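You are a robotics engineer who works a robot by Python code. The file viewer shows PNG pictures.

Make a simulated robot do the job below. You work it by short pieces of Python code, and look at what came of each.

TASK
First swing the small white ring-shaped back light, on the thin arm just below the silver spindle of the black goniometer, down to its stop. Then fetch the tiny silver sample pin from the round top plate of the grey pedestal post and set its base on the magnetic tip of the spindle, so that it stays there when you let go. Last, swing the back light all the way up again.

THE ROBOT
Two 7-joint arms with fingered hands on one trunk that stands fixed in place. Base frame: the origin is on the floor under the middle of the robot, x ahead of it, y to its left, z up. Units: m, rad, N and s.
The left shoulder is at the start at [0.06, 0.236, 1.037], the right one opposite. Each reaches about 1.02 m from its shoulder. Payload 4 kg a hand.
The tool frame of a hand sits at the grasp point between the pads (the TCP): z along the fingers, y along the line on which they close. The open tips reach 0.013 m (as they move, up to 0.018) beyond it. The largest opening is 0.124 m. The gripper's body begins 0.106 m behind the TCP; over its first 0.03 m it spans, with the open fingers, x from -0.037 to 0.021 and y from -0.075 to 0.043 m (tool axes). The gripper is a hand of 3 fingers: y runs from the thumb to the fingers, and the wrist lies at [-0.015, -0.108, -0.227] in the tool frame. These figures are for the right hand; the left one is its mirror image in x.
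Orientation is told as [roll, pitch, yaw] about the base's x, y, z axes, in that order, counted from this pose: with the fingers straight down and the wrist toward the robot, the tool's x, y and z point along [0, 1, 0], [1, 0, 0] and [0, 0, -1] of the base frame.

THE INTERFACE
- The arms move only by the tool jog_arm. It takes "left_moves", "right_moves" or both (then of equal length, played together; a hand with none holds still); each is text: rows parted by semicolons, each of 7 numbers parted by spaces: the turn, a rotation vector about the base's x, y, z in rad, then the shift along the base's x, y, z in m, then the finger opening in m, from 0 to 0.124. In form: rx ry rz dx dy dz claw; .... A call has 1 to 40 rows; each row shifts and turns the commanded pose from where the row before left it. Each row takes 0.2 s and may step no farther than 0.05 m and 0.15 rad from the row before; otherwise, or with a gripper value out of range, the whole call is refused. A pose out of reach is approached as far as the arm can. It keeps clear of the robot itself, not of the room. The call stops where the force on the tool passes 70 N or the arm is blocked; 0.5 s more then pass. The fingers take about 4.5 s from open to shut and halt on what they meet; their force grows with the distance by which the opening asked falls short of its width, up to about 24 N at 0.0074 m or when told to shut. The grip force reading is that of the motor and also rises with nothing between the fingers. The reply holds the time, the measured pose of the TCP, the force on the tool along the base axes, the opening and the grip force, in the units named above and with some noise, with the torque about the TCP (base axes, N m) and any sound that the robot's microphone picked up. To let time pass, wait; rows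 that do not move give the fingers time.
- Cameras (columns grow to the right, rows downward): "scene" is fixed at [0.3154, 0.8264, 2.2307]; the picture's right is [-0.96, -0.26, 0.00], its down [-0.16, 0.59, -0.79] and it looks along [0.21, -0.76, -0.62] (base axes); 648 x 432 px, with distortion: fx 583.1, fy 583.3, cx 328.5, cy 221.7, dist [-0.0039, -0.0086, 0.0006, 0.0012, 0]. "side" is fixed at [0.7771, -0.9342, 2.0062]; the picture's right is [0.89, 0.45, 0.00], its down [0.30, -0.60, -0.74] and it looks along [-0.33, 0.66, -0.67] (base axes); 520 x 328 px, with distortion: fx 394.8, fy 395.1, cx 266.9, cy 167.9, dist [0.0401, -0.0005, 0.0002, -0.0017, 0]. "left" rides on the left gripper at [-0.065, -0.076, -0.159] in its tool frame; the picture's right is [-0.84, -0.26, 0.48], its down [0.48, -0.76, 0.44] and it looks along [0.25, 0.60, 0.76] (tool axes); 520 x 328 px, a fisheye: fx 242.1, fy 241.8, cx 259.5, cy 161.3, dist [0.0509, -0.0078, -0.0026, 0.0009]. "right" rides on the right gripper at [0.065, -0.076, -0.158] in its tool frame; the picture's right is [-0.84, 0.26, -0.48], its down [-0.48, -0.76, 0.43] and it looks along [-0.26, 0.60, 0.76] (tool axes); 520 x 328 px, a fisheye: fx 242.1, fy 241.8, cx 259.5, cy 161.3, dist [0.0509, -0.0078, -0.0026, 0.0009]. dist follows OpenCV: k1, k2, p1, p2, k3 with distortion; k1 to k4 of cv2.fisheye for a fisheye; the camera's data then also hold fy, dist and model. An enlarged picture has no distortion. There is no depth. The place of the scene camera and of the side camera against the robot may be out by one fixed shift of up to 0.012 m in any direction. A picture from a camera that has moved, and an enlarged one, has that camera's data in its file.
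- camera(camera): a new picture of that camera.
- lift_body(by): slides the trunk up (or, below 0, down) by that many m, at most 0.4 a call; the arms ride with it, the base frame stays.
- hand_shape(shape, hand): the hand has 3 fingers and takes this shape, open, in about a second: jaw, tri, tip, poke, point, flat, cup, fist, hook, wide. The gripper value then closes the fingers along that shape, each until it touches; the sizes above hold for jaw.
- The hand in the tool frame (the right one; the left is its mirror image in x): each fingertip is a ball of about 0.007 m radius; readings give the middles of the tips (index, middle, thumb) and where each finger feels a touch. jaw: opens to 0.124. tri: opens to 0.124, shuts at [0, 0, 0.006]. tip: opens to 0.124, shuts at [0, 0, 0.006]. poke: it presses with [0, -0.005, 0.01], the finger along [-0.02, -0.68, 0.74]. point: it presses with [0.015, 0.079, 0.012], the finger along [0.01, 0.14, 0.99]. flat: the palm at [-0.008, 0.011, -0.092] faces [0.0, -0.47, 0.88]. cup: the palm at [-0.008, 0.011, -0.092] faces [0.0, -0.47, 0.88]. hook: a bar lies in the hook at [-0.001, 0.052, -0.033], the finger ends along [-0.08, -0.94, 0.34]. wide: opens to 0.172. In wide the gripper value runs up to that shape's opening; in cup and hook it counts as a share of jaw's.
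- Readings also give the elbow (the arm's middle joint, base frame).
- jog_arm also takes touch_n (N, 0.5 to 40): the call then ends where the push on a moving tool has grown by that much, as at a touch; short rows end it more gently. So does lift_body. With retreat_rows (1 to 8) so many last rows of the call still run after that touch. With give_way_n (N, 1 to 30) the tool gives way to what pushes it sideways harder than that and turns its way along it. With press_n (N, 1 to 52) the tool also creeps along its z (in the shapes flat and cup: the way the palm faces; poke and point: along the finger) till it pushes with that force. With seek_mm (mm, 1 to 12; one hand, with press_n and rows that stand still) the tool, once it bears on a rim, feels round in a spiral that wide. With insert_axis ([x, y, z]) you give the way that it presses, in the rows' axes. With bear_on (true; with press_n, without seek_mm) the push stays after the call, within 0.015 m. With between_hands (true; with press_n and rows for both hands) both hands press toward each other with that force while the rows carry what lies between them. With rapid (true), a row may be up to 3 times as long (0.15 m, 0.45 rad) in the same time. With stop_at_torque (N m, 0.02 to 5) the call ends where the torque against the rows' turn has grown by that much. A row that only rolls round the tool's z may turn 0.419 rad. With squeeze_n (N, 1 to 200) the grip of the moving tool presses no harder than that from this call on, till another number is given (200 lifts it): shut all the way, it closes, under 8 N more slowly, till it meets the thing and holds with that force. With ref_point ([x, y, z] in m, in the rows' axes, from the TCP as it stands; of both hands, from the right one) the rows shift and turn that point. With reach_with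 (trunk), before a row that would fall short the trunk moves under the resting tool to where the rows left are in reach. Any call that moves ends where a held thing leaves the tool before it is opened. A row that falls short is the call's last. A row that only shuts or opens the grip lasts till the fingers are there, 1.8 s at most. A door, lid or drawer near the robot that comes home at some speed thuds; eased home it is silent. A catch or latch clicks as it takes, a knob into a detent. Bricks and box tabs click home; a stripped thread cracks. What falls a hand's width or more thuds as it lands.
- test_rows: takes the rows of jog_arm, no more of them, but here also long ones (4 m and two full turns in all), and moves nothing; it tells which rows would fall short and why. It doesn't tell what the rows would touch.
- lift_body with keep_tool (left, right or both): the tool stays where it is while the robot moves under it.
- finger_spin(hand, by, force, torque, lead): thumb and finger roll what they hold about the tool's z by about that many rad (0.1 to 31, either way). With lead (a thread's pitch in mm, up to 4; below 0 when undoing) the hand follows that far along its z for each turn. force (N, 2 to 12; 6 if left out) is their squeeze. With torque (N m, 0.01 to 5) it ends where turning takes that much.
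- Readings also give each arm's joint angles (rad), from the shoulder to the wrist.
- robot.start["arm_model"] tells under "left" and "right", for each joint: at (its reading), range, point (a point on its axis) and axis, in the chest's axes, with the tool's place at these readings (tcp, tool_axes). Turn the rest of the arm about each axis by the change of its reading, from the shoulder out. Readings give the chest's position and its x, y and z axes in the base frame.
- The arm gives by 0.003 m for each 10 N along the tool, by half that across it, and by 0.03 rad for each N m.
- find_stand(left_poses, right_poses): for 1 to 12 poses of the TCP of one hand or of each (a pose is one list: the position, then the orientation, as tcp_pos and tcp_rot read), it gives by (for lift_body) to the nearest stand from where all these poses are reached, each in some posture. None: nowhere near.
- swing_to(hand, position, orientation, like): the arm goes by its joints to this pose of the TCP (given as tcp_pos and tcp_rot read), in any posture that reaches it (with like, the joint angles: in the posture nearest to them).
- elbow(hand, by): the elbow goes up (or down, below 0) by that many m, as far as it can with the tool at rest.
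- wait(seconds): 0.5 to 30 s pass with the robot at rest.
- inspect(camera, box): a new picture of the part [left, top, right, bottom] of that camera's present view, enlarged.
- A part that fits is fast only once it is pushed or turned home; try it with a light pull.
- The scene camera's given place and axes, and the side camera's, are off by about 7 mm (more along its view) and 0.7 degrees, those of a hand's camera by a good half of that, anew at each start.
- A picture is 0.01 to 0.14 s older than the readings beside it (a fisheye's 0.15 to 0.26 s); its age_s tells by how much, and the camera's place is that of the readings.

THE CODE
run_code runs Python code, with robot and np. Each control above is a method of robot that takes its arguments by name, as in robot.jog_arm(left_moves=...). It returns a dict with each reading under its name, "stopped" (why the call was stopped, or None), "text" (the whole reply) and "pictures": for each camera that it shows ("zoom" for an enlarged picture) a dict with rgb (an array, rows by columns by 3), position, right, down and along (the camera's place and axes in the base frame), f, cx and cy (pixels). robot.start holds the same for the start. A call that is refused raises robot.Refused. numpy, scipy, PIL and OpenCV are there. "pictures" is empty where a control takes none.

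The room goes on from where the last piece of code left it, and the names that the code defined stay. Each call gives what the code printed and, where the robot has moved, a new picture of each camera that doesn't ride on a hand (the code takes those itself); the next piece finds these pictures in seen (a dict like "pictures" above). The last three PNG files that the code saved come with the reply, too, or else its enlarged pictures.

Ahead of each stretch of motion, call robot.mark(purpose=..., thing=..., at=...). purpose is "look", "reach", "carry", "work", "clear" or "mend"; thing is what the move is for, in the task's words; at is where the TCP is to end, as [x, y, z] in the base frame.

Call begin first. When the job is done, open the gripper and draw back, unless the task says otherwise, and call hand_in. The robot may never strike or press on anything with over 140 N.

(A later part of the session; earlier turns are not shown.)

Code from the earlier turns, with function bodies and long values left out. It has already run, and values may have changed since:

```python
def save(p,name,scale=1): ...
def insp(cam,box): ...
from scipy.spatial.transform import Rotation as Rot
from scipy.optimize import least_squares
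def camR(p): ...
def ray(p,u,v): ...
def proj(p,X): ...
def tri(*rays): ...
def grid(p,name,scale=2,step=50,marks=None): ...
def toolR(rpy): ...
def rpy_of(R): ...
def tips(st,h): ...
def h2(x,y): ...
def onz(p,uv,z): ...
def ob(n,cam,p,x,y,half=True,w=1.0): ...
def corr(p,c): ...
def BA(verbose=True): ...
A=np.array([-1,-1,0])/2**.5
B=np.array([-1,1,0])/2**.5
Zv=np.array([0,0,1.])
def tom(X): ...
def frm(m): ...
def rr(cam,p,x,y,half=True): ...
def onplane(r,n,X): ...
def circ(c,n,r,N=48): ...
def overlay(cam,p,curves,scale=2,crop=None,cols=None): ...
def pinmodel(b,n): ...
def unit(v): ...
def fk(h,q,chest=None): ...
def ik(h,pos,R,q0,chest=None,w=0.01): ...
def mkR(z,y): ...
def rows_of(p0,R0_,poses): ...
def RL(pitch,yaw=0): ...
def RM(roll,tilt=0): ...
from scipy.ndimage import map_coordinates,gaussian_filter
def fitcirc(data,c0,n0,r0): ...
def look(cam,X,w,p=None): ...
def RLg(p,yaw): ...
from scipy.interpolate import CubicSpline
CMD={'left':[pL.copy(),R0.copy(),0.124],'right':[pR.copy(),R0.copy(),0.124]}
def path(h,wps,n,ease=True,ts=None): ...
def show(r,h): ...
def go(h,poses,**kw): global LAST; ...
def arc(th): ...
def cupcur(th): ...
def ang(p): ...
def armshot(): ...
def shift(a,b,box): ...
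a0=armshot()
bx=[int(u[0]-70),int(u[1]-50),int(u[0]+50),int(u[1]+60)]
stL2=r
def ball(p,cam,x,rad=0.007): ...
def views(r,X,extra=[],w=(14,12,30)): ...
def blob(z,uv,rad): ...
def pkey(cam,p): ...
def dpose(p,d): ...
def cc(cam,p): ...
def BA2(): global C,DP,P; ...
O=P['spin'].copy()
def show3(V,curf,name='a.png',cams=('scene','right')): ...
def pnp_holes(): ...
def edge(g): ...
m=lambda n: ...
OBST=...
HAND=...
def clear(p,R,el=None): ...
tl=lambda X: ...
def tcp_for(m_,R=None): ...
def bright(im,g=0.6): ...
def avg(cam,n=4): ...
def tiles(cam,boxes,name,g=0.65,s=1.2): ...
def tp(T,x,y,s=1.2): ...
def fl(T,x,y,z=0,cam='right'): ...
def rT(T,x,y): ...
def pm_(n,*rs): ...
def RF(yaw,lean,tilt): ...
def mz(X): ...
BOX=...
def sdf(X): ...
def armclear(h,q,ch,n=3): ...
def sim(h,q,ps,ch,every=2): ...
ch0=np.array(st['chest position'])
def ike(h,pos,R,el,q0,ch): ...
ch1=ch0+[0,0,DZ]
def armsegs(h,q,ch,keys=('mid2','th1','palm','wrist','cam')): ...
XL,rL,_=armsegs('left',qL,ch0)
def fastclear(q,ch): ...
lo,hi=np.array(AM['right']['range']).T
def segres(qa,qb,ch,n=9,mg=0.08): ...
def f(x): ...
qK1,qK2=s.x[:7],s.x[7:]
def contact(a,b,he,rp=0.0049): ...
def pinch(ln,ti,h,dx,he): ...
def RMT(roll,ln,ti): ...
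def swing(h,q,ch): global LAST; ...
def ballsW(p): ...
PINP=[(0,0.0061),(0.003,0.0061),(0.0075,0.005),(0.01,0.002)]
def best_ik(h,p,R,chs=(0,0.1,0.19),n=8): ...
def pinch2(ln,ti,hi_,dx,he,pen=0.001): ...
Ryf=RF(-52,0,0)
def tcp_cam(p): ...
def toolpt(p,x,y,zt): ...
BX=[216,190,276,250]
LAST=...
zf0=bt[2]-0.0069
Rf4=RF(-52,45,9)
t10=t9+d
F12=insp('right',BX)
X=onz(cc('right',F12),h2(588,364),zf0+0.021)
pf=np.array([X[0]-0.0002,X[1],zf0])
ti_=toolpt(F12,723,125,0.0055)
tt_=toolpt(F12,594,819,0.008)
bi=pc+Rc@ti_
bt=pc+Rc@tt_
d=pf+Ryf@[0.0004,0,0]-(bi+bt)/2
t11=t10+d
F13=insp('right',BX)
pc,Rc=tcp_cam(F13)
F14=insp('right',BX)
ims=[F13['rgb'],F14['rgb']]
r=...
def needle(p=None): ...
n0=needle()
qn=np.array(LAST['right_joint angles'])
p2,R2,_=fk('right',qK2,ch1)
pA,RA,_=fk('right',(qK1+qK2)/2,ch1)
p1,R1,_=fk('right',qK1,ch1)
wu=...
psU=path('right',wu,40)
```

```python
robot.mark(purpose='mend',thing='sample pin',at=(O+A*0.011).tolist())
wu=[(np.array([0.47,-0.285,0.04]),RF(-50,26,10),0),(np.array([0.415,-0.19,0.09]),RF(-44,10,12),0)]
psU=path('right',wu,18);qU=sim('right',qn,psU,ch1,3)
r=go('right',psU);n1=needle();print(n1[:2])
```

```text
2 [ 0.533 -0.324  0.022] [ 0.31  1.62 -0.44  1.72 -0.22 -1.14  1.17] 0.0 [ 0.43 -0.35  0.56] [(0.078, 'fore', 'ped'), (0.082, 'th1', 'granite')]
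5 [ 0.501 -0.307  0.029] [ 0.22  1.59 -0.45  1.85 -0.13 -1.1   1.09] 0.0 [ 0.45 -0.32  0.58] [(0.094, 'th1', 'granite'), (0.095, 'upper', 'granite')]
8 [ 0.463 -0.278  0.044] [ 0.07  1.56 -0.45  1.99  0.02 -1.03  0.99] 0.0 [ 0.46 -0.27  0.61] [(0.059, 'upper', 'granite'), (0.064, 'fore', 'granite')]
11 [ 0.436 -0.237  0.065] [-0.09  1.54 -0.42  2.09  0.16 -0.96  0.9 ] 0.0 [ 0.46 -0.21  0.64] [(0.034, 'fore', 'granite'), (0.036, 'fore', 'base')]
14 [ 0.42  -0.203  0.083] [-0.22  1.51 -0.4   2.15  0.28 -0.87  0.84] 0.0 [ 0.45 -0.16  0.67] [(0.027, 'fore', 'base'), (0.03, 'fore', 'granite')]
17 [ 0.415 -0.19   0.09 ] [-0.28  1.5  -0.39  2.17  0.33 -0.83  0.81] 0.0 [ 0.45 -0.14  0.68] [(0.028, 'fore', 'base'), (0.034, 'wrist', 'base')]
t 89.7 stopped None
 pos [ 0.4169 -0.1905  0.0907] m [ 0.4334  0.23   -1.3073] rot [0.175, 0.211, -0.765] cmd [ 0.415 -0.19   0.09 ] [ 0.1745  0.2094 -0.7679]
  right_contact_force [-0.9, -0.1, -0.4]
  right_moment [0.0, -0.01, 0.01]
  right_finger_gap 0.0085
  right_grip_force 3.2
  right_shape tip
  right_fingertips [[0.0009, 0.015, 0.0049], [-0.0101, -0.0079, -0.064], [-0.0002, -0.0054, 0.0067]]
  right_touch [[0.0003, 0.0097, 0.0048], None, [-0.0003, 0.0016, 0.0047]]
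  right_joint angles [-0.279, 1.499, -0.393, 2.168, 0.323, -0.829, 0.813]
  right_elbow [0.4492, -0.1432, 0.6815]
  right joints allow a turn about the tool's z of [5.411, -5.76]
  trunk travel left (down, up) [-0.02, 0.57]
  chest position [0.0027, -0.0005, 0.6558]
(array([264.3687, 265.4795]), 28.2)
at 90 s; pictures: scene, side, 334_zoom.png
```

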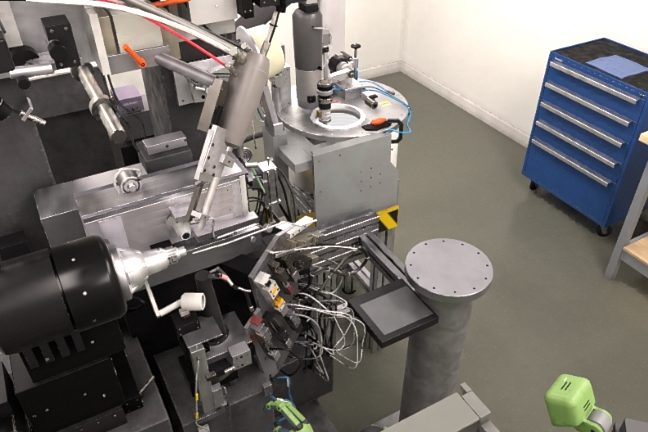

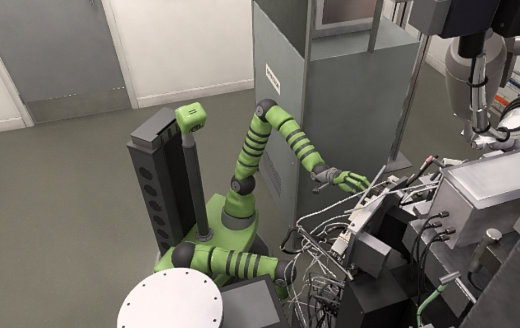

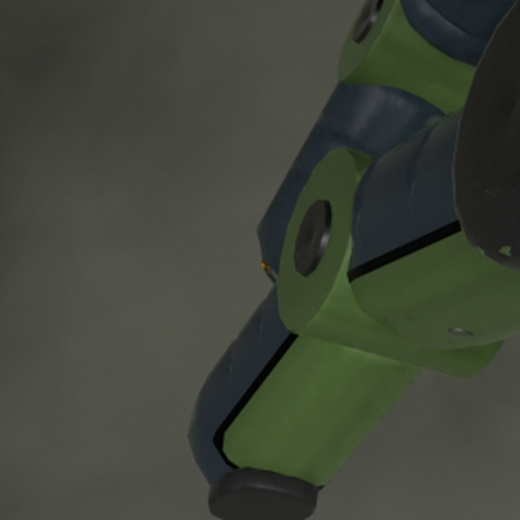

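```python
qn=np.array(LAST['right_joint angles']);qL=np.array(LAST['left_joint angles'])
DZ2=0.17;ch2=ch0+[0,0,DZ2]
# left: back to the waiting place at trunk 0, then kept while the trunk rises
keep=CMD['left'];CMD['left']=[keep[0]+[0,0,0.38],keep[1],0.06]
lpark=np.array(stL2['left_tcp_pos'])+B*0.01
psL=path('left',[(lpark+B*0.045+A*0.02+Zv*0.03,keep[1],0.06),(lpark,keep[1],0.06)],12);qLp=sim('left',qL,psL,ch0,3);CMD['left']=keep
for s in np.linspace(0,1,6):
    qLp,e=ik('left',lpark,keep[1],qLp,ch0+[0,0,DZ2*s])
print(qLp,fk('left',qLp,ch2)[2][3],armclear('left',qLp,ch2,2))
Rmt=RMT(115,45,6);ppre=frm([0.06,0.06,0.05])
qM,e=ike('right',ppre,Rmt,np.array([0.2,-0.3,1.6]),[-0.1,0.7,0.6,1.2,1.65,-0.9,1.08],ch2);print(np.round(qM,2),e,fk('right',qM,ch2)[2][[3,5]])
XLa,rL,_=armsegs('left',qL,ch0);XLb=armsegs('left',qLp,ch0)[0]
BOX['wall']=([0.11,-0.1,1.1],[0.36,0.06,1.35]);BOX['gonio']=([-0.6,-0.1,1.0],[0.1,0.06,1.35])
def f(x):
    global XL
    a,b=x[:7],x[7:];XL=XLa
    r1=segres(qn,a,ch1,11,0.07)[0];lf=[fastclear(a,ch0+[0,0,s])[:3] for s in (-0.25,-0.12,0)]
    XL=XLb
    return np.r_[r1,np.maximum(0,0.08-np.array(lf)).ravel()*10,segres(a,b,ch2)[0],segres(b,qM,ch2,7,0.07)[0],3*max(0,a[5]+0.55),3*max(0,b[5]+0.55),3*max(0,0.35-b[1]),3*max(0,0.45-a[1])]
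s=least_squares(f,np.r_[[-0.4,0.6,0,2.3,0.9,-0.65,0.9],[-0.3,0.4,0.2,1.8,1.4,-0.8,1.0]],bounds=(np.r_[lo,lo]+0.15,np.r_[hi,hi]-0.15),max_nfev=40)
qU1,qU2=s.x[:7],s.x[7:]
for q,ch in [(qU1,ch1),(qU2,ch2),(qM,ch2)]:
    p,R,J=fk('right',q,ch);print(np.round(q,2),p,rpy_of(R),J[3],J[5])
XL=XLa;print(segres(qn,qU1,ch1,25)[1:]);XL=XLb;print(segres(qU1,qU2,ch2,25)[1:],segres(qU2,qM,ch2,25)[1:])
def jpath(qs,ch,n,g=0.0):
    qs=np.array(qs);d=np.linalg.norm(np.diff(qs,axis=0),axis=1);cs=CubicSpline(np.r_[0,np.cumsum(d)]/d.sum(),qs,bc_type='natural')
    return [(*fk('right',cs(0.5-0.5*np.cos(np.pi*i/n)),ch)[:2],g) for i in range(1,n+1)]
psU=jpath([qn,qU1],ch1,30);qa=sim('right',qn,psU,ch1,3)
qb=sim('right',qa,jpath([qU1,qU2,qM],ch2,36),ch2,4)
```

```text
2 [0.692 0.061 1.367] [-0.17  0.16  0.18  1.94 -0.34 -0.84 -0.28] 0.0 [0.16 0.34 1.41] [(0.063, 'fore', 'cabinet'), (0.071, 'upper', 'cabinet')]
5 [0.745 0.059 1.335] [-0.15  0.31  0.16  1.84 -0.39 -0.88 -0.26] 0.0 [0.21 0.33 1.39] [(0.042, 'upper', 'cabinet'), (0.047, 'fore', 'cabinet')]
8 [0.795 0.046 1.303] [-0.14  0.45  0.16  1.71 -0.42 -0.91 -0.26] 0.0 [0.27 0.32 1.37] [(0.042, 'upper', 'cabinet'), (0.047, 'fore', 'cabinet')]
11 [0.816 0.037 1.289] [-0.14  0.52  0.15  1.65 -0.43 -0.91 -0.27] 0.0 [0.29 0.31 1.36] [(0.051, 'upper', 'cabinet'), (0.056, 'fore', 'cabinet')]
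[-0.07    0.7412  0.111   1.7748 -0.4786 -1.2513 -0.3392] [0.3573 0.303  1.4667] [(0.069, 'th1', 'blue'), (0.074, 'upper', 'cabinet')]
[-0.49  0.55 -0.01  1.13  2.72 -0.88  0.73] 2.1100859622814562e-05 [[ 0.274  -0.2397  1.5453]
 [ 0.6056 -0.0777  1.603 ]]
[-0.3   0.71  0.45  2.41  2.07 -0.55  1.  ] [0.3595 0.0424 0.4208] [-0.1027  0.6759 -2.4688] [ 0.3282 -0.2367  0.9544] [ 0.3192 -0.0003  0.6653]
[-0.55  0.35  0.37  1.77  2.48 -1.49  1.06] [ 0.4959 -0.0288  1.3157] [ 0.4124  0.8006 -2.8338] [ 0.2003 -0.2639  1.5807] [0.3976 0.0497 1.5334]
[-0.49  0.55 -0.01  1.13  2.72 -0.88  0.73] [ 0.8012 -0.0467  1.448 ] [-1.0059  1.1229  2.1124] [ 0.274  -0.2397  1.5453] [ 0.6056 -0.0777  1.603 ]
(array([0.0303, 0.1945, 0.0786]), np.float64(0.049166643021507576))
(array([0.1481, 0.0776, 0.0797]), np.float64(0.06622517054063204)) (array([0.0696, 0.0652, 0.3262]), np.float64(0.0415086956462006))
2 [ 0.421 -0.186  0.098] [-0.29  1.48 -0.38  2.17  0.36 -0.82  0.83] 0.0 [ 0.45 -0.14  0.69] [(0.033, 'fore', 'base'), (0.038, 'wrist', 'base')]
5 [ 0.43  -0.17   0.116] [-0.31  1.43 -0.34  2.19  0.48 -0.79  0.87] 0.0 [ 0.44 -0.14  0.71] [(0.043, 'wrist', 'base'), (0.045, 'fore', 'base')]
8 [ 0.44  -0.145  0.147] [-0.35  1.35 -0.27  2.22  0.65 -0.73  0.94] 0.0 [ 0.44 -0.13  0.75] [(0.045, 'idx2', 'granite'), (0.046, 'idx3', 'granite')]
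11 [ 0.444 -0.111  0.189] [-0.41  1.24 -0.21  2.25  0.89 -0.64  1.  ] 0.0 [ 0.42 -0.13  0.79] [(0.046, 'idx3', 'granite'), (0.047, 'idx2', 'granite')]
14 [ 0.439 -0.073  0.24 ] [-0.47  1.11 -0.14  2.29  1.17 -0.53  1.02] 0.0 [ 0.4  -0.13  0.85] [(0.071, 'cam', 'granite'), (0.072, 'idx2', 'granite')]
17 [ 0.424 -0.035  0.294] [-0.51  0.97 -0.05  2.33  1.51 -0.46  0.96] 0.0 [ 0.37 -0.14  0.9 ] [(0.069, 'mid3', 'base'), (0.07, 'mid2', 'base')]
20 [ 0.403 -0.001  0.345] [-0.48  0.85  0.09  2.36  1.81 -0.46  0.9 ] 0.0 [ 0.35 -0.17  0.93] [(0.081, 'mid2', 'base'), (0.081, 'mid3', 'base')]
23 [0.381 0.023 0.386] [-0.45  0.75  0.21  2.39  2.02 -0.47  0.9 ] 0.0 [ 0.33 -0.2   0.95] [(0.107, 'idx2', 'base'), (0.108, 'idx1', 'base')]
26 [0.365 0.038 0.412] [-0.42  0.7   0.3   2.4   2.14 -0.48  0.9 ] 0.0 [ 0.32 -0.21  0.96] [(0.12, 'upper', 'tray'), (0.125, 'fore', 'tray')]
29 [0.359 0.042 0.421] [-0.42  0.68  0.32  2.41  2.18 -0.48  0.91] 0.0 [ 0.31 -0.22  0.97] [(0.121, 'upper', 'tray'), (0.126, 'fore', 'tray')]
3 [0.38  0.037 0.987] [-0.44  0.65  0.32  2.38  2.2  -0.55  0.93] 0.0 [ 0.3  -0.22  1.53] [(0.232, 'cam', 'blue'), (0.234, 'cam', 'cables')]
7 [0.428 0.019 1.043] [-0.51  0.57  0.3   2.28  2.25 -0.78  0.97] 0.0 [ 0.27 -0.22  1.55] [(0.22, 'cam', 'blue'), (0.23, 'cam', 'cables')]
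11 [ 0.467 -0.007  1.144] [-0.58  0.46  0.29  2.13  2.33 -1.09  1.02] 0.0 [ 0.23 -0.23  1.57] [(0.182, 'th1', 'blue'), (0.19, 'idx1', 'blue')]
15 [ 0.479 -0.027  1.255] [-0.63  0.37  0.28  1.94  2.43 -1.38  1.05] 0.0 [ 0.2  -0.25  1.58] [(0.169, 'th1', 'blue'), (0.176, 'idx1', 'blue')]
19 [ 0.507 -0.026  1.328] [-0.61  0.35  0.28  1.72  2.53 -1.48  1.03] 0.0 [ 0.2  -0.26  1.58] [(0.185, 'idx1', 'blue'), (0.185, 'th1', 'blue')]
23 [ 0.593 -0.012  1.366] [-0.52  0.4   0.26  1.49  2.59 -1.34  0.96] 0.0 [ 0.22 -0.26  1.57] [(0.155, 'th1', 'wall'), (0.165, 'idx1', 'wall')]
27 [ 0.701 -0.016  1.402] [-0.42  0.48  0.25  1.3   2.59 -1.14  0.88] 0.0 [ 0.26 -0.26  1.56] [(0.092, 'th1', 'gonio'), (0.092, 'th1', 'wall')]
31 [ 0.776 -0.036  1.434] [-0.36  0.54  0.24  1.18  2.56 -0.97  0.83] 0.0 [ 0.28 -0.26  1.54] [(0.067, 'idx2', 'gonio'), (0.068, 'idx1', 'gonio')]
35 [ 0.801 -0.047  1.448] [-0.35  0.56  0.23  1.13  2.55 -0.92  0.82] 0.0 [ 0.29 -0.26  1.54] [(0.068, 'idx2', 'gonio'), (0.069, 'idx3', 'gonio')]
at 90 s; pictures: none, as the robot has not moved
```

```python
psU=jpath([qn,qU1],ch1,26)
print(robot.test_rows(right_moves=rows_of(*CMD['right'][:2],psU))['text'])
r=go('right',psU);n2=needle();print(n2[:2])
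XL=XLa;cl=[fastclear(np.array(r['right_joint angles']),ch0+[0,0,s])[:3] for s in (-0.38,-0.25,-0.12,0)];print(np.array(cl))
if not r['stopped'] and np.linalg.norm(n2[0]-n1[0])<5 and np.min(cl)>0.04:
    r=robot.lift_body(by=0.38);LAST=r
    for h in CMD: CMD[h][0]=CMD[h][0]+[0,0,0.38]
    show(r,'right');n3=needle();print(n3[:2])
```

```text
every row is in reach
right fingertips at the last pose, as now bent (base frame): [[0.354, 0.037, 0.407], [0.331, 0.024, 0.476], [0.366, 0.048, 0.418]]
t 95.5 stopped None
 pos [0.36   0.0418 0.419 ] m [ 0.3094  0.4345 -0.979 ] rot [-0.104, 0.674, -2.471] cmd [0.3595 0.0424 0.4208] [-0.1027  0.6759 -2.4688]
  right_contact_force [0.5, 0.3, 0.6]
  right_moment [-0.04, 0.0, 0.03]
  right_finger_gap 0.0085
  right_grip_force 2.7
  right_shape tip
  right_fingertips [[0.0009, 0.015, 0.0049], [-0.0101, -0.0079, -0.064], [-0.0002, -0.0054, 0.0067]]
  right_touch [[-0.0001, 0.0097, 0.0047], None, [-0.0004, 0.0023, 0.0052]]
  right_joint angles [-0.449, 0.67, 0.286, 2.407, 2.215, -0.459, 0.873]
  right_elbow [0.3039, -0.2095, 0.9713]
  right joints allow a turn about the tool's z of [1.745, -1.222]
  trunk travel left (down, up) [-0.02, 0.57]
  chest position [0.0025, -0.0004, 0.6561]
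(array([265.3821, 265.8169]), 14.1)
[[0.1288 0.1882 0.081 ]
 [0.1494 0.1882 0.081 ]
 [0.152  0.1882 0.081 ]
 [0.1933 0.1882 0.081 ]]
t 100.8 stopped None
 pos [0.3603 0.044  0.799 ] m [ 0.3076  0.4358 -0.599 ] rot [-0.104, 0.674, -2.469] cmd [0.3595 0.0424 0.8008] [-0.1027  0.6759 -2.4688]
  right_contact_force [0.0, -0.5, -0.8]
  right_moment [-0.02, 0.01, 0.04]
  right_finger_gap 0.0085
  right_grip_force 3.1
  right_shape tip
  right_fingertips [[0.0009, 0.015, 0.0049], [-0.0101, -0.0079, -0.064], [-0.0002, -0.0054, 0.0067]]
  right_touch [[-0.0001, 0.0096, 0.0046], None, [-0.0004, 0.0029, 0.0045]]
  right_joint angles [-0.456, 0.672, 0.278, 2.407, 2.218, -0.456, 0.869]
  right_elbow [0.3047, -0.211, 1.3515]
  trunk travel left (down, up) [-0.4, 0.19]
  chest position [0.0014, 0.0016, 1.0367]
(array([264.2515, 265.4834]), 25.8)
at 101 s; pictures: scene, side, 338_zoom.png, 340_zoom.png
```

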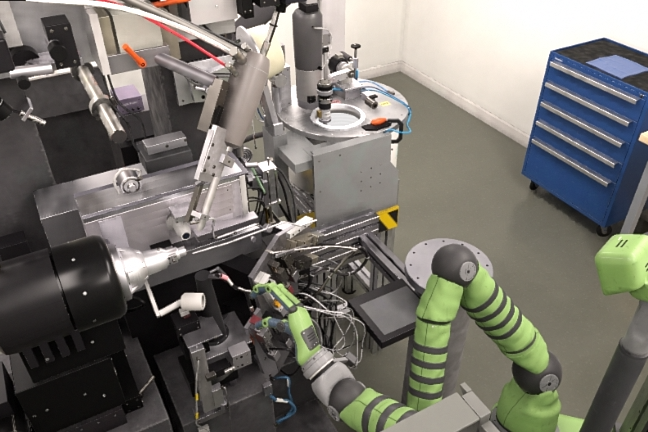

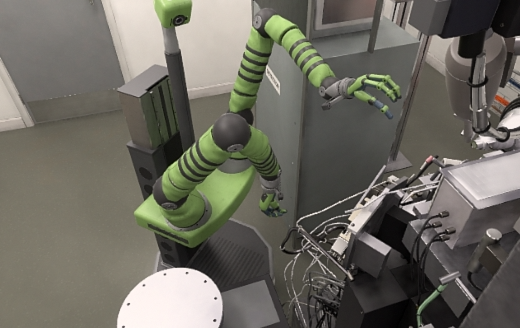

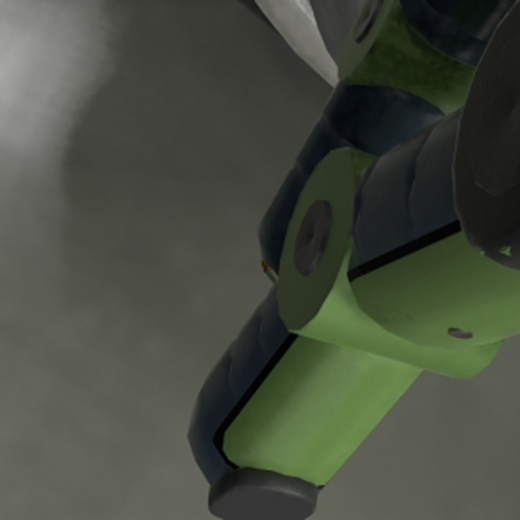

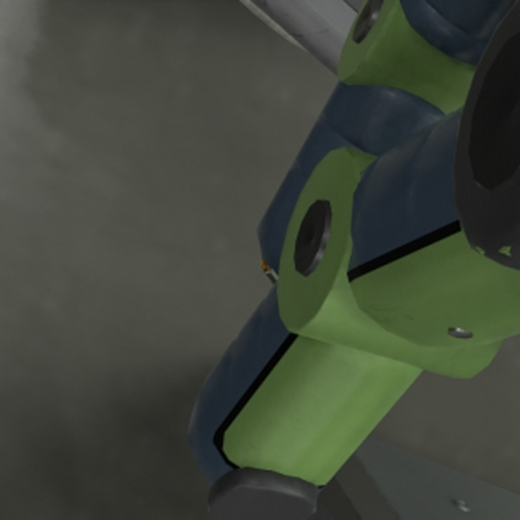

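```python
pm=np.array(LAST['right_tcp_pos']);Rm=toolR(LAST['right_tcp_rot']);stH1=LAST
H1=look('side',pm+Rm@[0,0.004,0.005],10);H1r=n3[2]
robot.mark(purpose='reach',thing='back light',at=lpark.tolist())
psL=path('left',[(lpark+B*0.045+A*0.02+Zv*0.03,CMD['left'][1],0.06),(lpark,CMD['left'][1],0.06)],10)
r=go('left',psL)
robot.mark(purpose='carry',thing='sample pin',at=(O+A*0.011).tolist())
r=robot.lift_body(by=DZ2,keep_tool='left');LAST=r;CMD['right'][0]=CMD['right'][0]+[0,0,DZ2]
show(r,'left');show(r,'right');n4=needle();print(n4[:2])
a3=armshot();print('light',shift(a0['rgb'],a3['rgb'],bx))
pm=np.array(LAST['right_tcp_pos']);Rm=toolR(LAST['right_tcp_rot']);stH2=LAST
H2=look('side',pm+Rm@[0,0.004,0.005],10)
save(bright(np.hstack([H1['rgb'][60:260,160:360],H2['rgb'][60:260,160:360]])),'a.png',3)
```

```text
t 103.8 stopped None
 pos [0.8149 0.0399 1.2894] m [-0.0109  0.1115 -0.1086] rot [0.879, -1.301, -1.243] cmd [0.8156 0.0371 1.2894] [ 0.881 -1.301 -1.243]
  left_contact_force [0.9, -0.7, 0.0]
  left_moment [0.0, -0.02, -0.02]
  left_finger_gap 0.0596
  left_grip_force 0.0
  left_shape jaw
  left_fingertips [[-0.0081, 0.0377, 0.0049], [0.0089, 0.0362, 0.0045], [-0.0002, -0.0389, 0.0079]]
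  left_joint angles [-0.157, 0.51, 0.134, 1.66, -0.426, -0.913, -0.253]
  left_elbow [0.2855, 0.3098, 1.3595]
  left joints allow a turn about the tool's z of [4.538, -6.283]
  trunk travel left (down, up) [-0.4, 0.19]
  chest position [0.0019, 0.0015, 1.0367]
t 106.9 stopped None
 pos [0.8152 0.0392 1.2885] m [-0.0106  0.1108 -0.1095] rot [0.877, -1.305, -1.241] cmd [0.8156 0.0371 1.2894] [ 0.881 -1.301 -1.243]
  left_contact_force [0.3, -0.1, -1.9]
  left_moment [0.0, 0.02, 0.01]
  left_finger_gap 0.0596
  left_grip_force 0.1
  left_shape jaw
  left_fingertips [[-0.0081, 0.0377, 0.0049], [0.0089, 0.0362, 0.0045], [-0.0002, -0.0389, 0.0079]]
  left_joint angles [-0.08, 0.733, 0.094, 1.78, -0.478, -1.258, -0.326]
  left_elbow [0.3533, 0.3009, 1.4699]
  trunk travel left (down, up) [-0.57, 0.02]
  chest position [0.0023, 0.0013, 1.208]
t 106.9 stopped None
 pos [0.3608 0.0431 0.9703] m [ 0.3079  0.4348 -0.4277] rot [-0.104, 0.674, -2.469] cmd [0.3595 0.0424 0.9708] [-0.1027  0.6759 -2.4688]
  right_contact_force [1.1, 0.3, -0.3]
  right_moment [0.01, -0.03, -0.01]
  right_finger_gap 0.0085
  right_grip_force 2.7
  right_shape tip
  right_fingertips [[0.0009, 0.015, 0.0049], [-0.0101, -0.0079, -0.064], [-0.0002, -0.0054, 0.0067]]
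  right_touch [[0.0004, 0.01, 0.0055], None, [-0.0015, 0.0023, 0.0048]]
  right_joint angles [-0.456, 0.672, 0.279, 2.407, 2.213, -0.456, 0.874]
  right_elbow [0.3024, -0.2084, 1.5245]
  trunk travel left (down, up) [-0.57, 0.02]
  chest position [0.0023, 0.0013, 1.208]
(array([264.2883, 266.1859]), 32.0)
light (0, -1, 0.999)
at 107 s; pictures: scene, side, a.png
```

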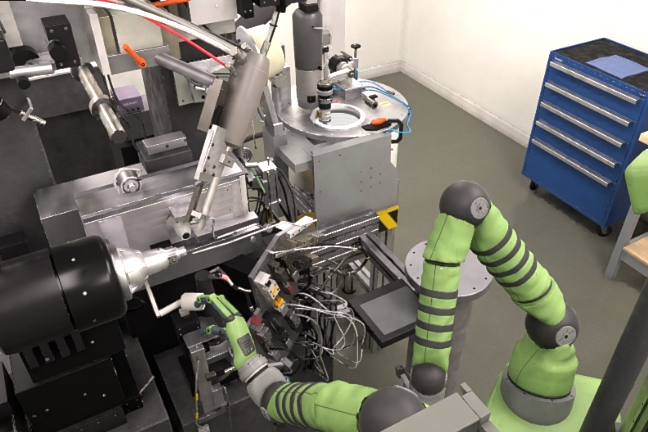

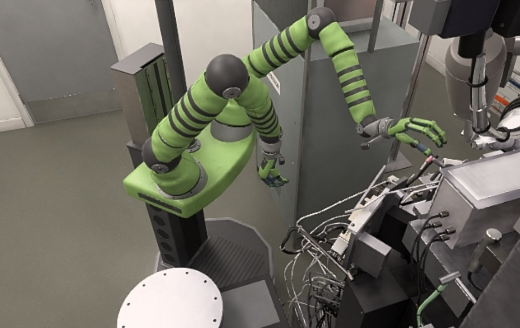

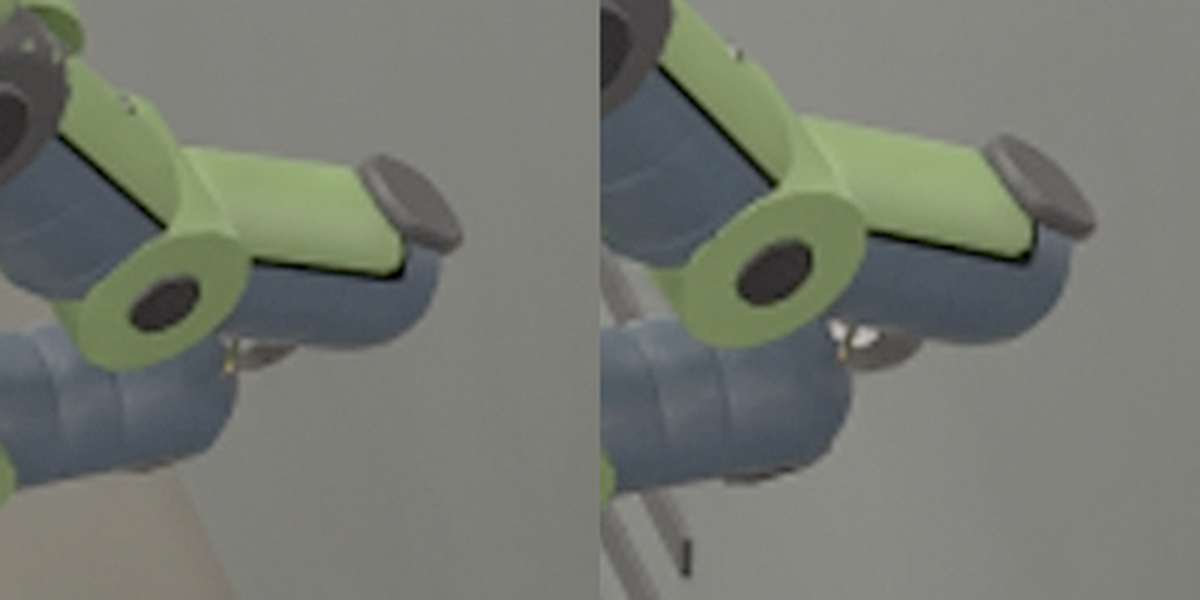

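```python
import inspect as _i
print(CMD)
print(qU1,qU2,qM)
print(needle())
```

```text
{'left': [array([0.8156, 0.0371, 1.2894]), array([[ 0.3631,  0.0858,  0.9278],
       [ 0.9088, -0.2523, -0.3324],
       [ 0.2056,  0.9638, -0.1696]]), 0.06], 'right': [array([0.3595, 0.0424, 0.9708]), array([[ 0.6701, -0.6101,  0.4228],
       [-0.738 , -0.4862,  0.468 ],
       [-0.08  , -0.6256, -0.7761]]), 0.0]}
[-0.3028  0.7072  0.4478  2.409   2.0749 -0.5468  0.9981] [-0.5486  0.3534  0.3704  1.7672  2.4833 -1.493   1.0609] [-0.4875  0.5488 -0.0109  1.1313  2.7248 -0.877   0.728 ]
(array([264.2389, 266.1988]), 30.3, {'position': array([ 0.3847, -0.0415,  1.1341]), 'right': array([-0.9217,  0.2662,  0.2823]), 'down': array([0.3221, 0.9305, 0.1743]), 'along': array([-0.2162,  0.2516, -0.9434]), 'f': 1939.8, 'cx': 304.8, 'cy': -86.2, 'age_s': 0.177, 'rgb': array([[[101, 101,  96],
        [ 99, 100,  94],
        [ 98, 100,  94],
        ...,
        [ 47,  47,  48],
        [ 43,  43,  42],
        [ 38,  39,  38]],

       [[ 99, 100,  94],
        [ 97,  98,  92],
        [ 96,  97,  91],
        ...,
        [ 44,  45,  45],
        [ 39,  40,  40],
        [ 37,  38,  38]],

       [[ 96,  98,  92],
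        [ 96,  98,  92],
        [ 95,  97,  90],
        ...,
        [ 40,  41,  41],
        [ 37,  37,  38],
        [ 37,  37,  38]],

       ...,

       [[ 50,  50,  45],
        [ 50,  50,  44],
        [ 51,  51,  45],
        ...,
        [ 80,  84,  80],
        [ 79,  83,  79],
        [ 80,  83,  80]],

       [[ 49,  49,  44],
        [ 50,  51,  44],
        [ 52,  52,  45],
        ...,
        [ 80,  84,  79],
        [ 79,  83,  80],
        [ 81,  84,  81]],

       [[ 50,  50,  45],
        [ 51,  52,  45],
        [ 51,  53,  44],
        ...,
        [ 79,  84,  78],
        [ 79,  84,  80],
        [ 80,  84,  81]]], shape=(520, 520, 3), dtype=uint8)})
at 107 s; pictures: 351_zoom.png
```

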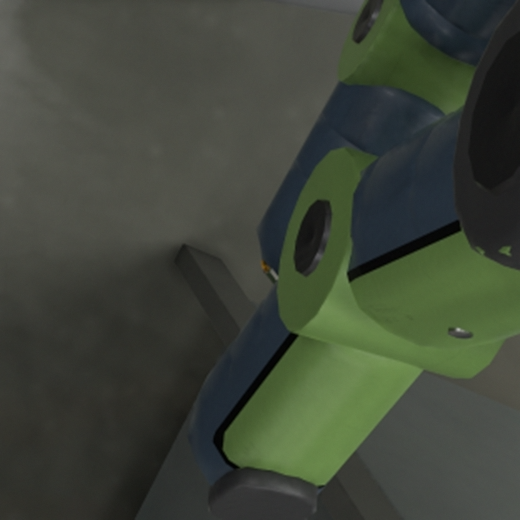

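```python
for c in ['scene','side','left']:
    p=robot.camera(camera=c)['pictures'][c];save(p,c+'.png',2)
print(HAND);print(OBST);print(PINP)
ps=jpath([qU1,qU2,qM],ch2,36)
for i,(p,R,g) in enumerate(ps):
    if i%2==1: print(i,np.round(p,3),np.round(tom(p),3),np.round(Rot.from_matrix(R@Rmt.T).magnitude(),2), np.round(R@(RF(-52,45,9).T@Zv),2))
print(CMD['right'][0],fk('right',qU1,ch2)[0])
print(LAST['text'] if 'text' in LAST else LAST.keys())
```

```text
{'idx1': ([0.0005, 0.012, 0.005], [0.003, 0.026, -0.014], 0.009), 'idx2': ([0.003, 0.026, -0.014], [0.0075, 0.039, -0.042], 0.011), 'idx3': ([0.0075, 0.039, -0.042], [0.009, 0.028, -0.086], 0.0115), 'mid1': ([-0.0097, -0.007, -0.0565], [-0.011, 0.001, -0.032], 0.01), 'mid2': ([-0.011, 0.001, -0.032], [-0.0125, 0.035, -0.036], 0.011), 'mid3': ([-0.0125, 0.035, -0.036], [-0.0125, 0.032, -0.086], 0.0115), 'th1': ([0, -0.011, 0.007], [0, -0.003, -0.018], 0.009), 'th2': ([0, -0.003, -0.018], [0, -0.005, -0.052], 0.013), 'th3': ([0, -0.005, -0.052], [0, -0.025, -0.1], 0.02), 'palm': ([-0.003, 0.01, -0.1], [-0.008, -0.04, -0.14], 0.027), 'wrist': ([-0.015, -0.075, -0.183], [-0.015, -0.108, -0.227], 0.044), 'cam': ([0.068, -0.08, -0.165], [0.07, -0.095, -0.185], 0.022), 'flange': ([-0.015, -0.058, -0.16], [-0.015, -0.06, -0.163], 0.038)}
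{'nozzle': (array([ 0.0422, -0.0128,  0.0386]), array([ 0.1503, -0.0594,  0.1888]), 0.009), 'clamp': (array([ 0.045 , -0.0092,  0.0742]), array([ 0.069 , -0.0092,  0.0622]), 0.008), 'cryobody': (array([ 0.1703, -0.0594,  0.2288]), array([ 0.2703, -0.0594,  0.3888]), 0.05), 'cryoblock': (array([ 0.1381, -0.0427,  0.1663]), array([ 0.0954, -0.03  ,  0.1525]), 0.02), 'lens': (array([ 0.0182, -0.0578,  0.    ]), array([ 0.0182, -0.1098,  0.    ]), 0.014), 'pipe': (array([ 0.0902, -0.0606,  0.0143]), array([ 0.0886, -0.0556, -0.0344]), 0.004), 'pipe2': (array([ 0.0902, -0.0606,  0.0143]), array([ 0.0729, -0.0606,  0.023 ]), 0.004), 'tube': (array([ 0.023 , -0.0397, -0.0469]), array([ 0.2595, -0.0408, -0.0434]), 0.003), 'tube2': (array([ 0.3033, -0.0401, -0.07  ]), array([ 0.3514, -0.04  , -0.0709]), 0.003), 'bar': (array([ 0.1956,  0.0522, -0.055 ]), array([ 0.3107, -0.01  , -0.115 ]), 0.006), 'btip': (array([ 0.0472,  0.045 , -0.0564]), array([ 0.0802,  0.0499, -0.0982]), 0.007), 'cable': (array([ 0.3282,  0.0198, -0.1078]), array([ 0.4318,  0.0189, -0.1609]), 0.005), 'hose': (array([ 0.4318,  0.0189, -0.1609]), array([ 0.4805,  0.0101, -0.2154]), 0.03), 'wall': (array([ 0.2308, -0.0124, -0.0568]), array([ 0.3484, -0.0914, -0.0905]), 0.01), 'box': (array([ 0.2079, -0.12  ,  0.0746]), array([ 0.    , -0.12  ,  0.0746]), 0.005), 'post': (array([ 0.027 ,  0.0086, -0.095 ]), array([ 0.027 ,  0.0086, -0.2   ]), 0.022), 'hex': (array([ 0.035,  0.02 , -0.08 ]), array([ 0.055,  0.045, -0.066]), 0.007)}
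[(0, 0.0061), (0.003, 0.0061), (0.0075, 0.005), (0.01, 0.002)]
1 [0.365 0.041 0.975] [ 0.307  0.43  -0.423] 1.16 [ 0.25 -0.76  0.6 ]
3 [0.38  0.037 0.987] [ 0.299  0.417 -0.411] 1.13 [ 0.21 -0.75  0.63]
5 [0.403 0.029 1.009] [ 0.288  0.395 -0.389] 1.1 [ 0.14 -0.72  0.68]
7 [0.428 0.019 1.043] [ 0.278  0.37  -0.355] 1.06 [ 0.04 -0.67  0.74]
9 [0.451 0.006 1.09 ] [ 0.27   0.345 -0.308] 1.02 [-0.08 -0.62  0.78]
11 [ 0.467 -0.007  1.144] [ 0.268  0.325 -0.254] 0.99 [-0.19 -0.56  0.81]
13 [ 0.475 -0.019  1.202] [ 0.271  0.311 -0.196] 0.95 [-0.28 -0.51  0.81]
15 [ 0.479 -0.027  1.255] [ 0.274  0.302 -0.143] 0.91 [-0.35 -0.48  0.8 ]
17 [ 0.487 -0.03   1.298] [ 0.271  0.294 -0.1  ] 0.85 [-0.4  -0.49  0.78]
19 [ 0.507 -0.026  1.328] [ 0.254  0.282 -0.07 ] 0.77 [-0.43 -0.54  0.73]
21 [ 0.544 -0.018  1.349] [ 0.222  0.262 -0.049] 0.66 [-0.47 -0.6   0.65]
23 [ 0.593 -0.012  1.366] [ 0.182  0.232 -0.032] 0.53 [-0.52 -0.67  0.54]
25 [ 0.648 -0.011  1.384] [ 0.143  0.194 -0.014] 0.4 [-0.57 -0.71  0.41]
27 [ 0.701 -0.016  1.402] [0.109 0.152 0.004] 0.27 [-0.62 -0.73  0.29]
29 [ 0.745 -0.026  1.419] [0.085 0.115 0.021] 0.16 [-0.65 -0.73  0.19]
31 [ 0.776 -0.036  1.434] [0.07  0.085 0.036] 0.07 [-0.68 -0.73  0.11]
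33 [ 0.795 -0.044  1.444] [0.062 0.066 0.046] 0.02 [-0.69 -0.72  0.06]
35 [ 0.801 -0.047  1.448] [0.06 0.06 0.05] 0.0 [-0.69 -0.72  0.05]
[0.3595 0.0424 0.9708] [0.3595 0.0424 0.9708]
t: 106.9
left_tcp_pos: [0.8152, 0.0392, 1.2885]
left_tcp_rot: [0.877, -1.305, -1.241]
left_contact_force: [0.3, -0.1, -1.9]
left_moment: [0.0, 0.02, 0.01]
left_finger_gap: 0.0596
left_grip_force: 0.1
left_shape: jaw
left_fingertips: [[-0.0081, 0.0377, 0.0049], [0.0089, 0.0362, 0.0045], [-0.0002, -0.0389, 0.0079]]
left_joint angles: [-0.08, 0.733, 0.094, 1.78, -0.478, -1.258, -0.326]
left_elbow: [0.3533, 0.3009, 1.4699]
right_tcp_pos: [0.3608, 0.0431, 0.9703]
right_tcp_rot: [-0.104, 0.674, -2.469]
right_contact_force: [1.1, 0.3, -0.3]
right_moment: [0.01, -0.03, -0.01]
right_finger_gap: 0.0085
right_grip_force: 2.7
right_shape: tip
right_fingertips: [[0.0009, 0.015, 0.0049], [-0.0101, -0.0079, -0.064], [-0.0002, -0.0054, 0.0067]]
right_touch: [[0.0004, 0.01, 0.0055], -, [-0.0015, 0.0023, 0.0048]]
right_joint angles: [-0.456, 0.672, 0.279, 2.407, 2.213, -0.456, 0.874]
right_elbow: [0.3024, -0.2084, 1.5245]
trunk travel left (down, up): [-0.57, 0.02]
chest position: [0.0023, 0.0013, 1.208]
chest axes: [[1.0, 0.0, -0.0022], [0.0, 1.0, -0.0003], [0.0022, 0.0003, 1.0]]
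at 107 s; pictures: scene.png, side.png, left.png
```

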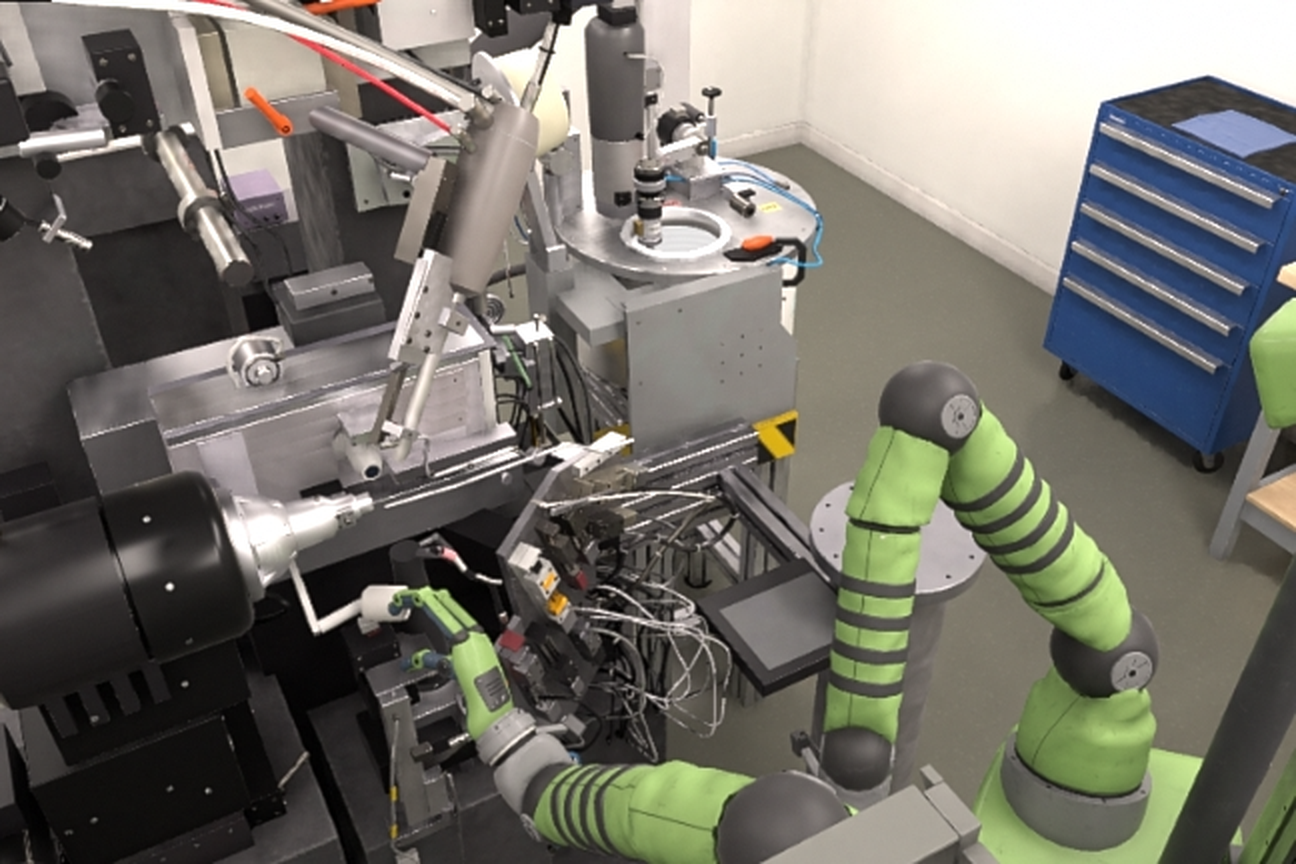

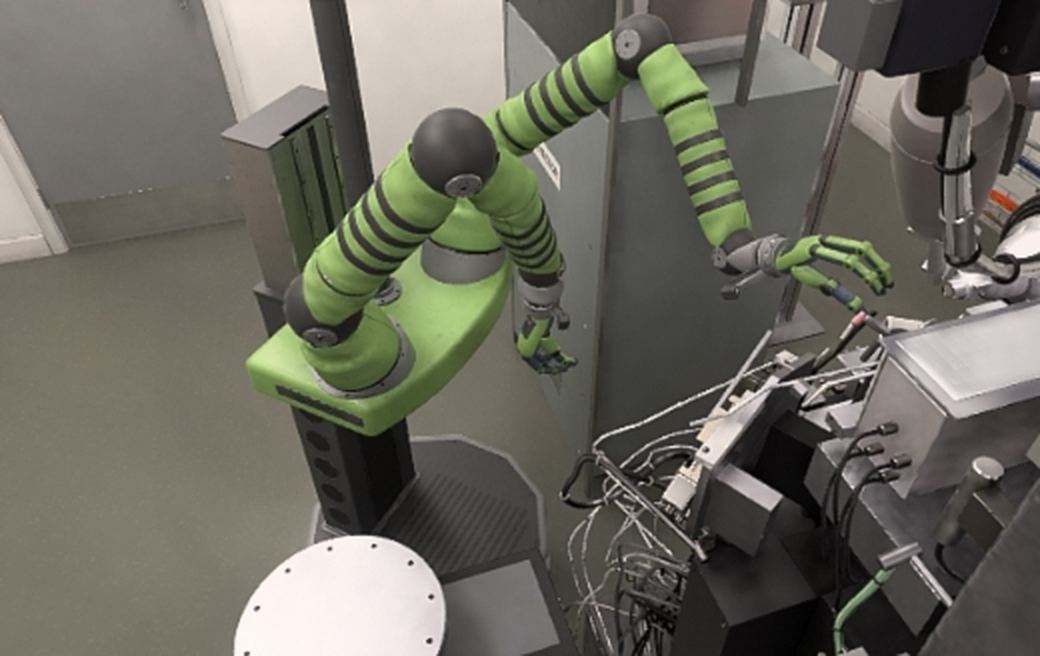

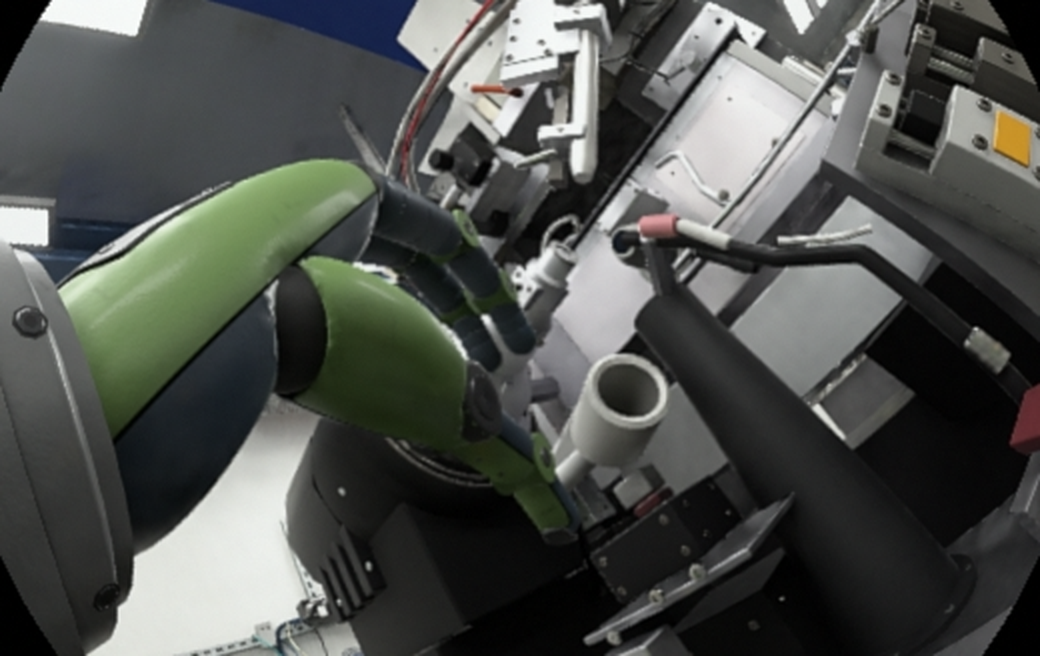

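```python
robot.mark(purpose='carry',thing='sample pin',at=[float(v) for v in frm([0.008,0,0.004])])
ps=jpath([qU1,qU2,qM],ch2,40)
r=go('right',ps)
show(r,'right')
n_=needle();print(n_[:2])
stM=r
X=np.array(r['right_tcp_pos'])
zl=look('left',X,22);zs=look('scene',X,26)
save(zl,'zl.png',2);save(zs,'zs.png',2);save(robot.camera(camera='right')['pictures']['right'],'r.png',2)
```

```text
t 116.1 stopped None
 pos [ 0.8017 -0.0474  1.4473] m [0.0601 0.0591 0.0493] rot [-0.999, 1.124, 2.122] cmd [ 0.8012 -0.0467  1.448 ] [-1.0059  1.1229  2.1124]
  right_contact_force [0.2, 1.1, 0.5]
  right_moment [-0.02, 0.04, 0.01]
  right_finger_gap 0.0085
  right_grip_force 2.9
  right_shape tip
  right_fingertips [[0.0009, 0.015, 0.0049], [-0.0101, -0.0079, -0.064], [-0.0002, -0.0054, 0.0067]]
  right_touch [[-0.0011, 0.0103, 0.0052], None, [-0.0011, 0.0031, 0.0048]]
  right_joint angles [-0.342, 0.552, 0.244, 1.134, 2.538, -0.922, 0.82]
  right_elbow [0.2864, -0.2605, 1.5385]
  right joints allow a turn about the tool's z of [1.92, -6.283]
  trunk travel left (down, up) [-0.57, 0.02]
  chest position [0.0033, 0.0003, 1.2059]
t 116.1 stopped None
 pos [ 0.8017 -0.0474  1.4473] m [0.0601 0.0591 0.0493] rot [-0.999, 1.124, 2.122] cmd [ 0.8012 -0.0467  1.448 ] [-1.0059  1.1229  2.1124]
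  right_contact_force [0.2, 1.1, 0.5]
  right_moment [-0.02, 0.04, 0.01]
  right_finger_gap 0.0085
  right_grip_force 2.9
  right_shape tip
  right_fingertips [[0.0009, 0.015, 0.0049], [-0.0101, -0.0079, -0.064], [-0.0002, -0.0054, 0.0067]]
  right_touch [[-0.0011, 0.0103, 0.0052], None, [-0.0011, 0.0031, 0.0048]]
  right_joint angles [-0.342, 0.552, 0.244, 1.134, 2.538, -0.922, 0.82]
  right_elbow [0.2864, -0.2605, 1.5385]
  right joints allow a turn about the tool's z of [1.92, -6.283]
  trunk travel left (down, up) [-0.57, 0.02]
  chest position [0.0033, 0.0003, 1.2059]
(array([263.924 , 266.6772]), 38.6)
at 116 s; pictures: scene, side, zl.png, zs.png, r.png
```

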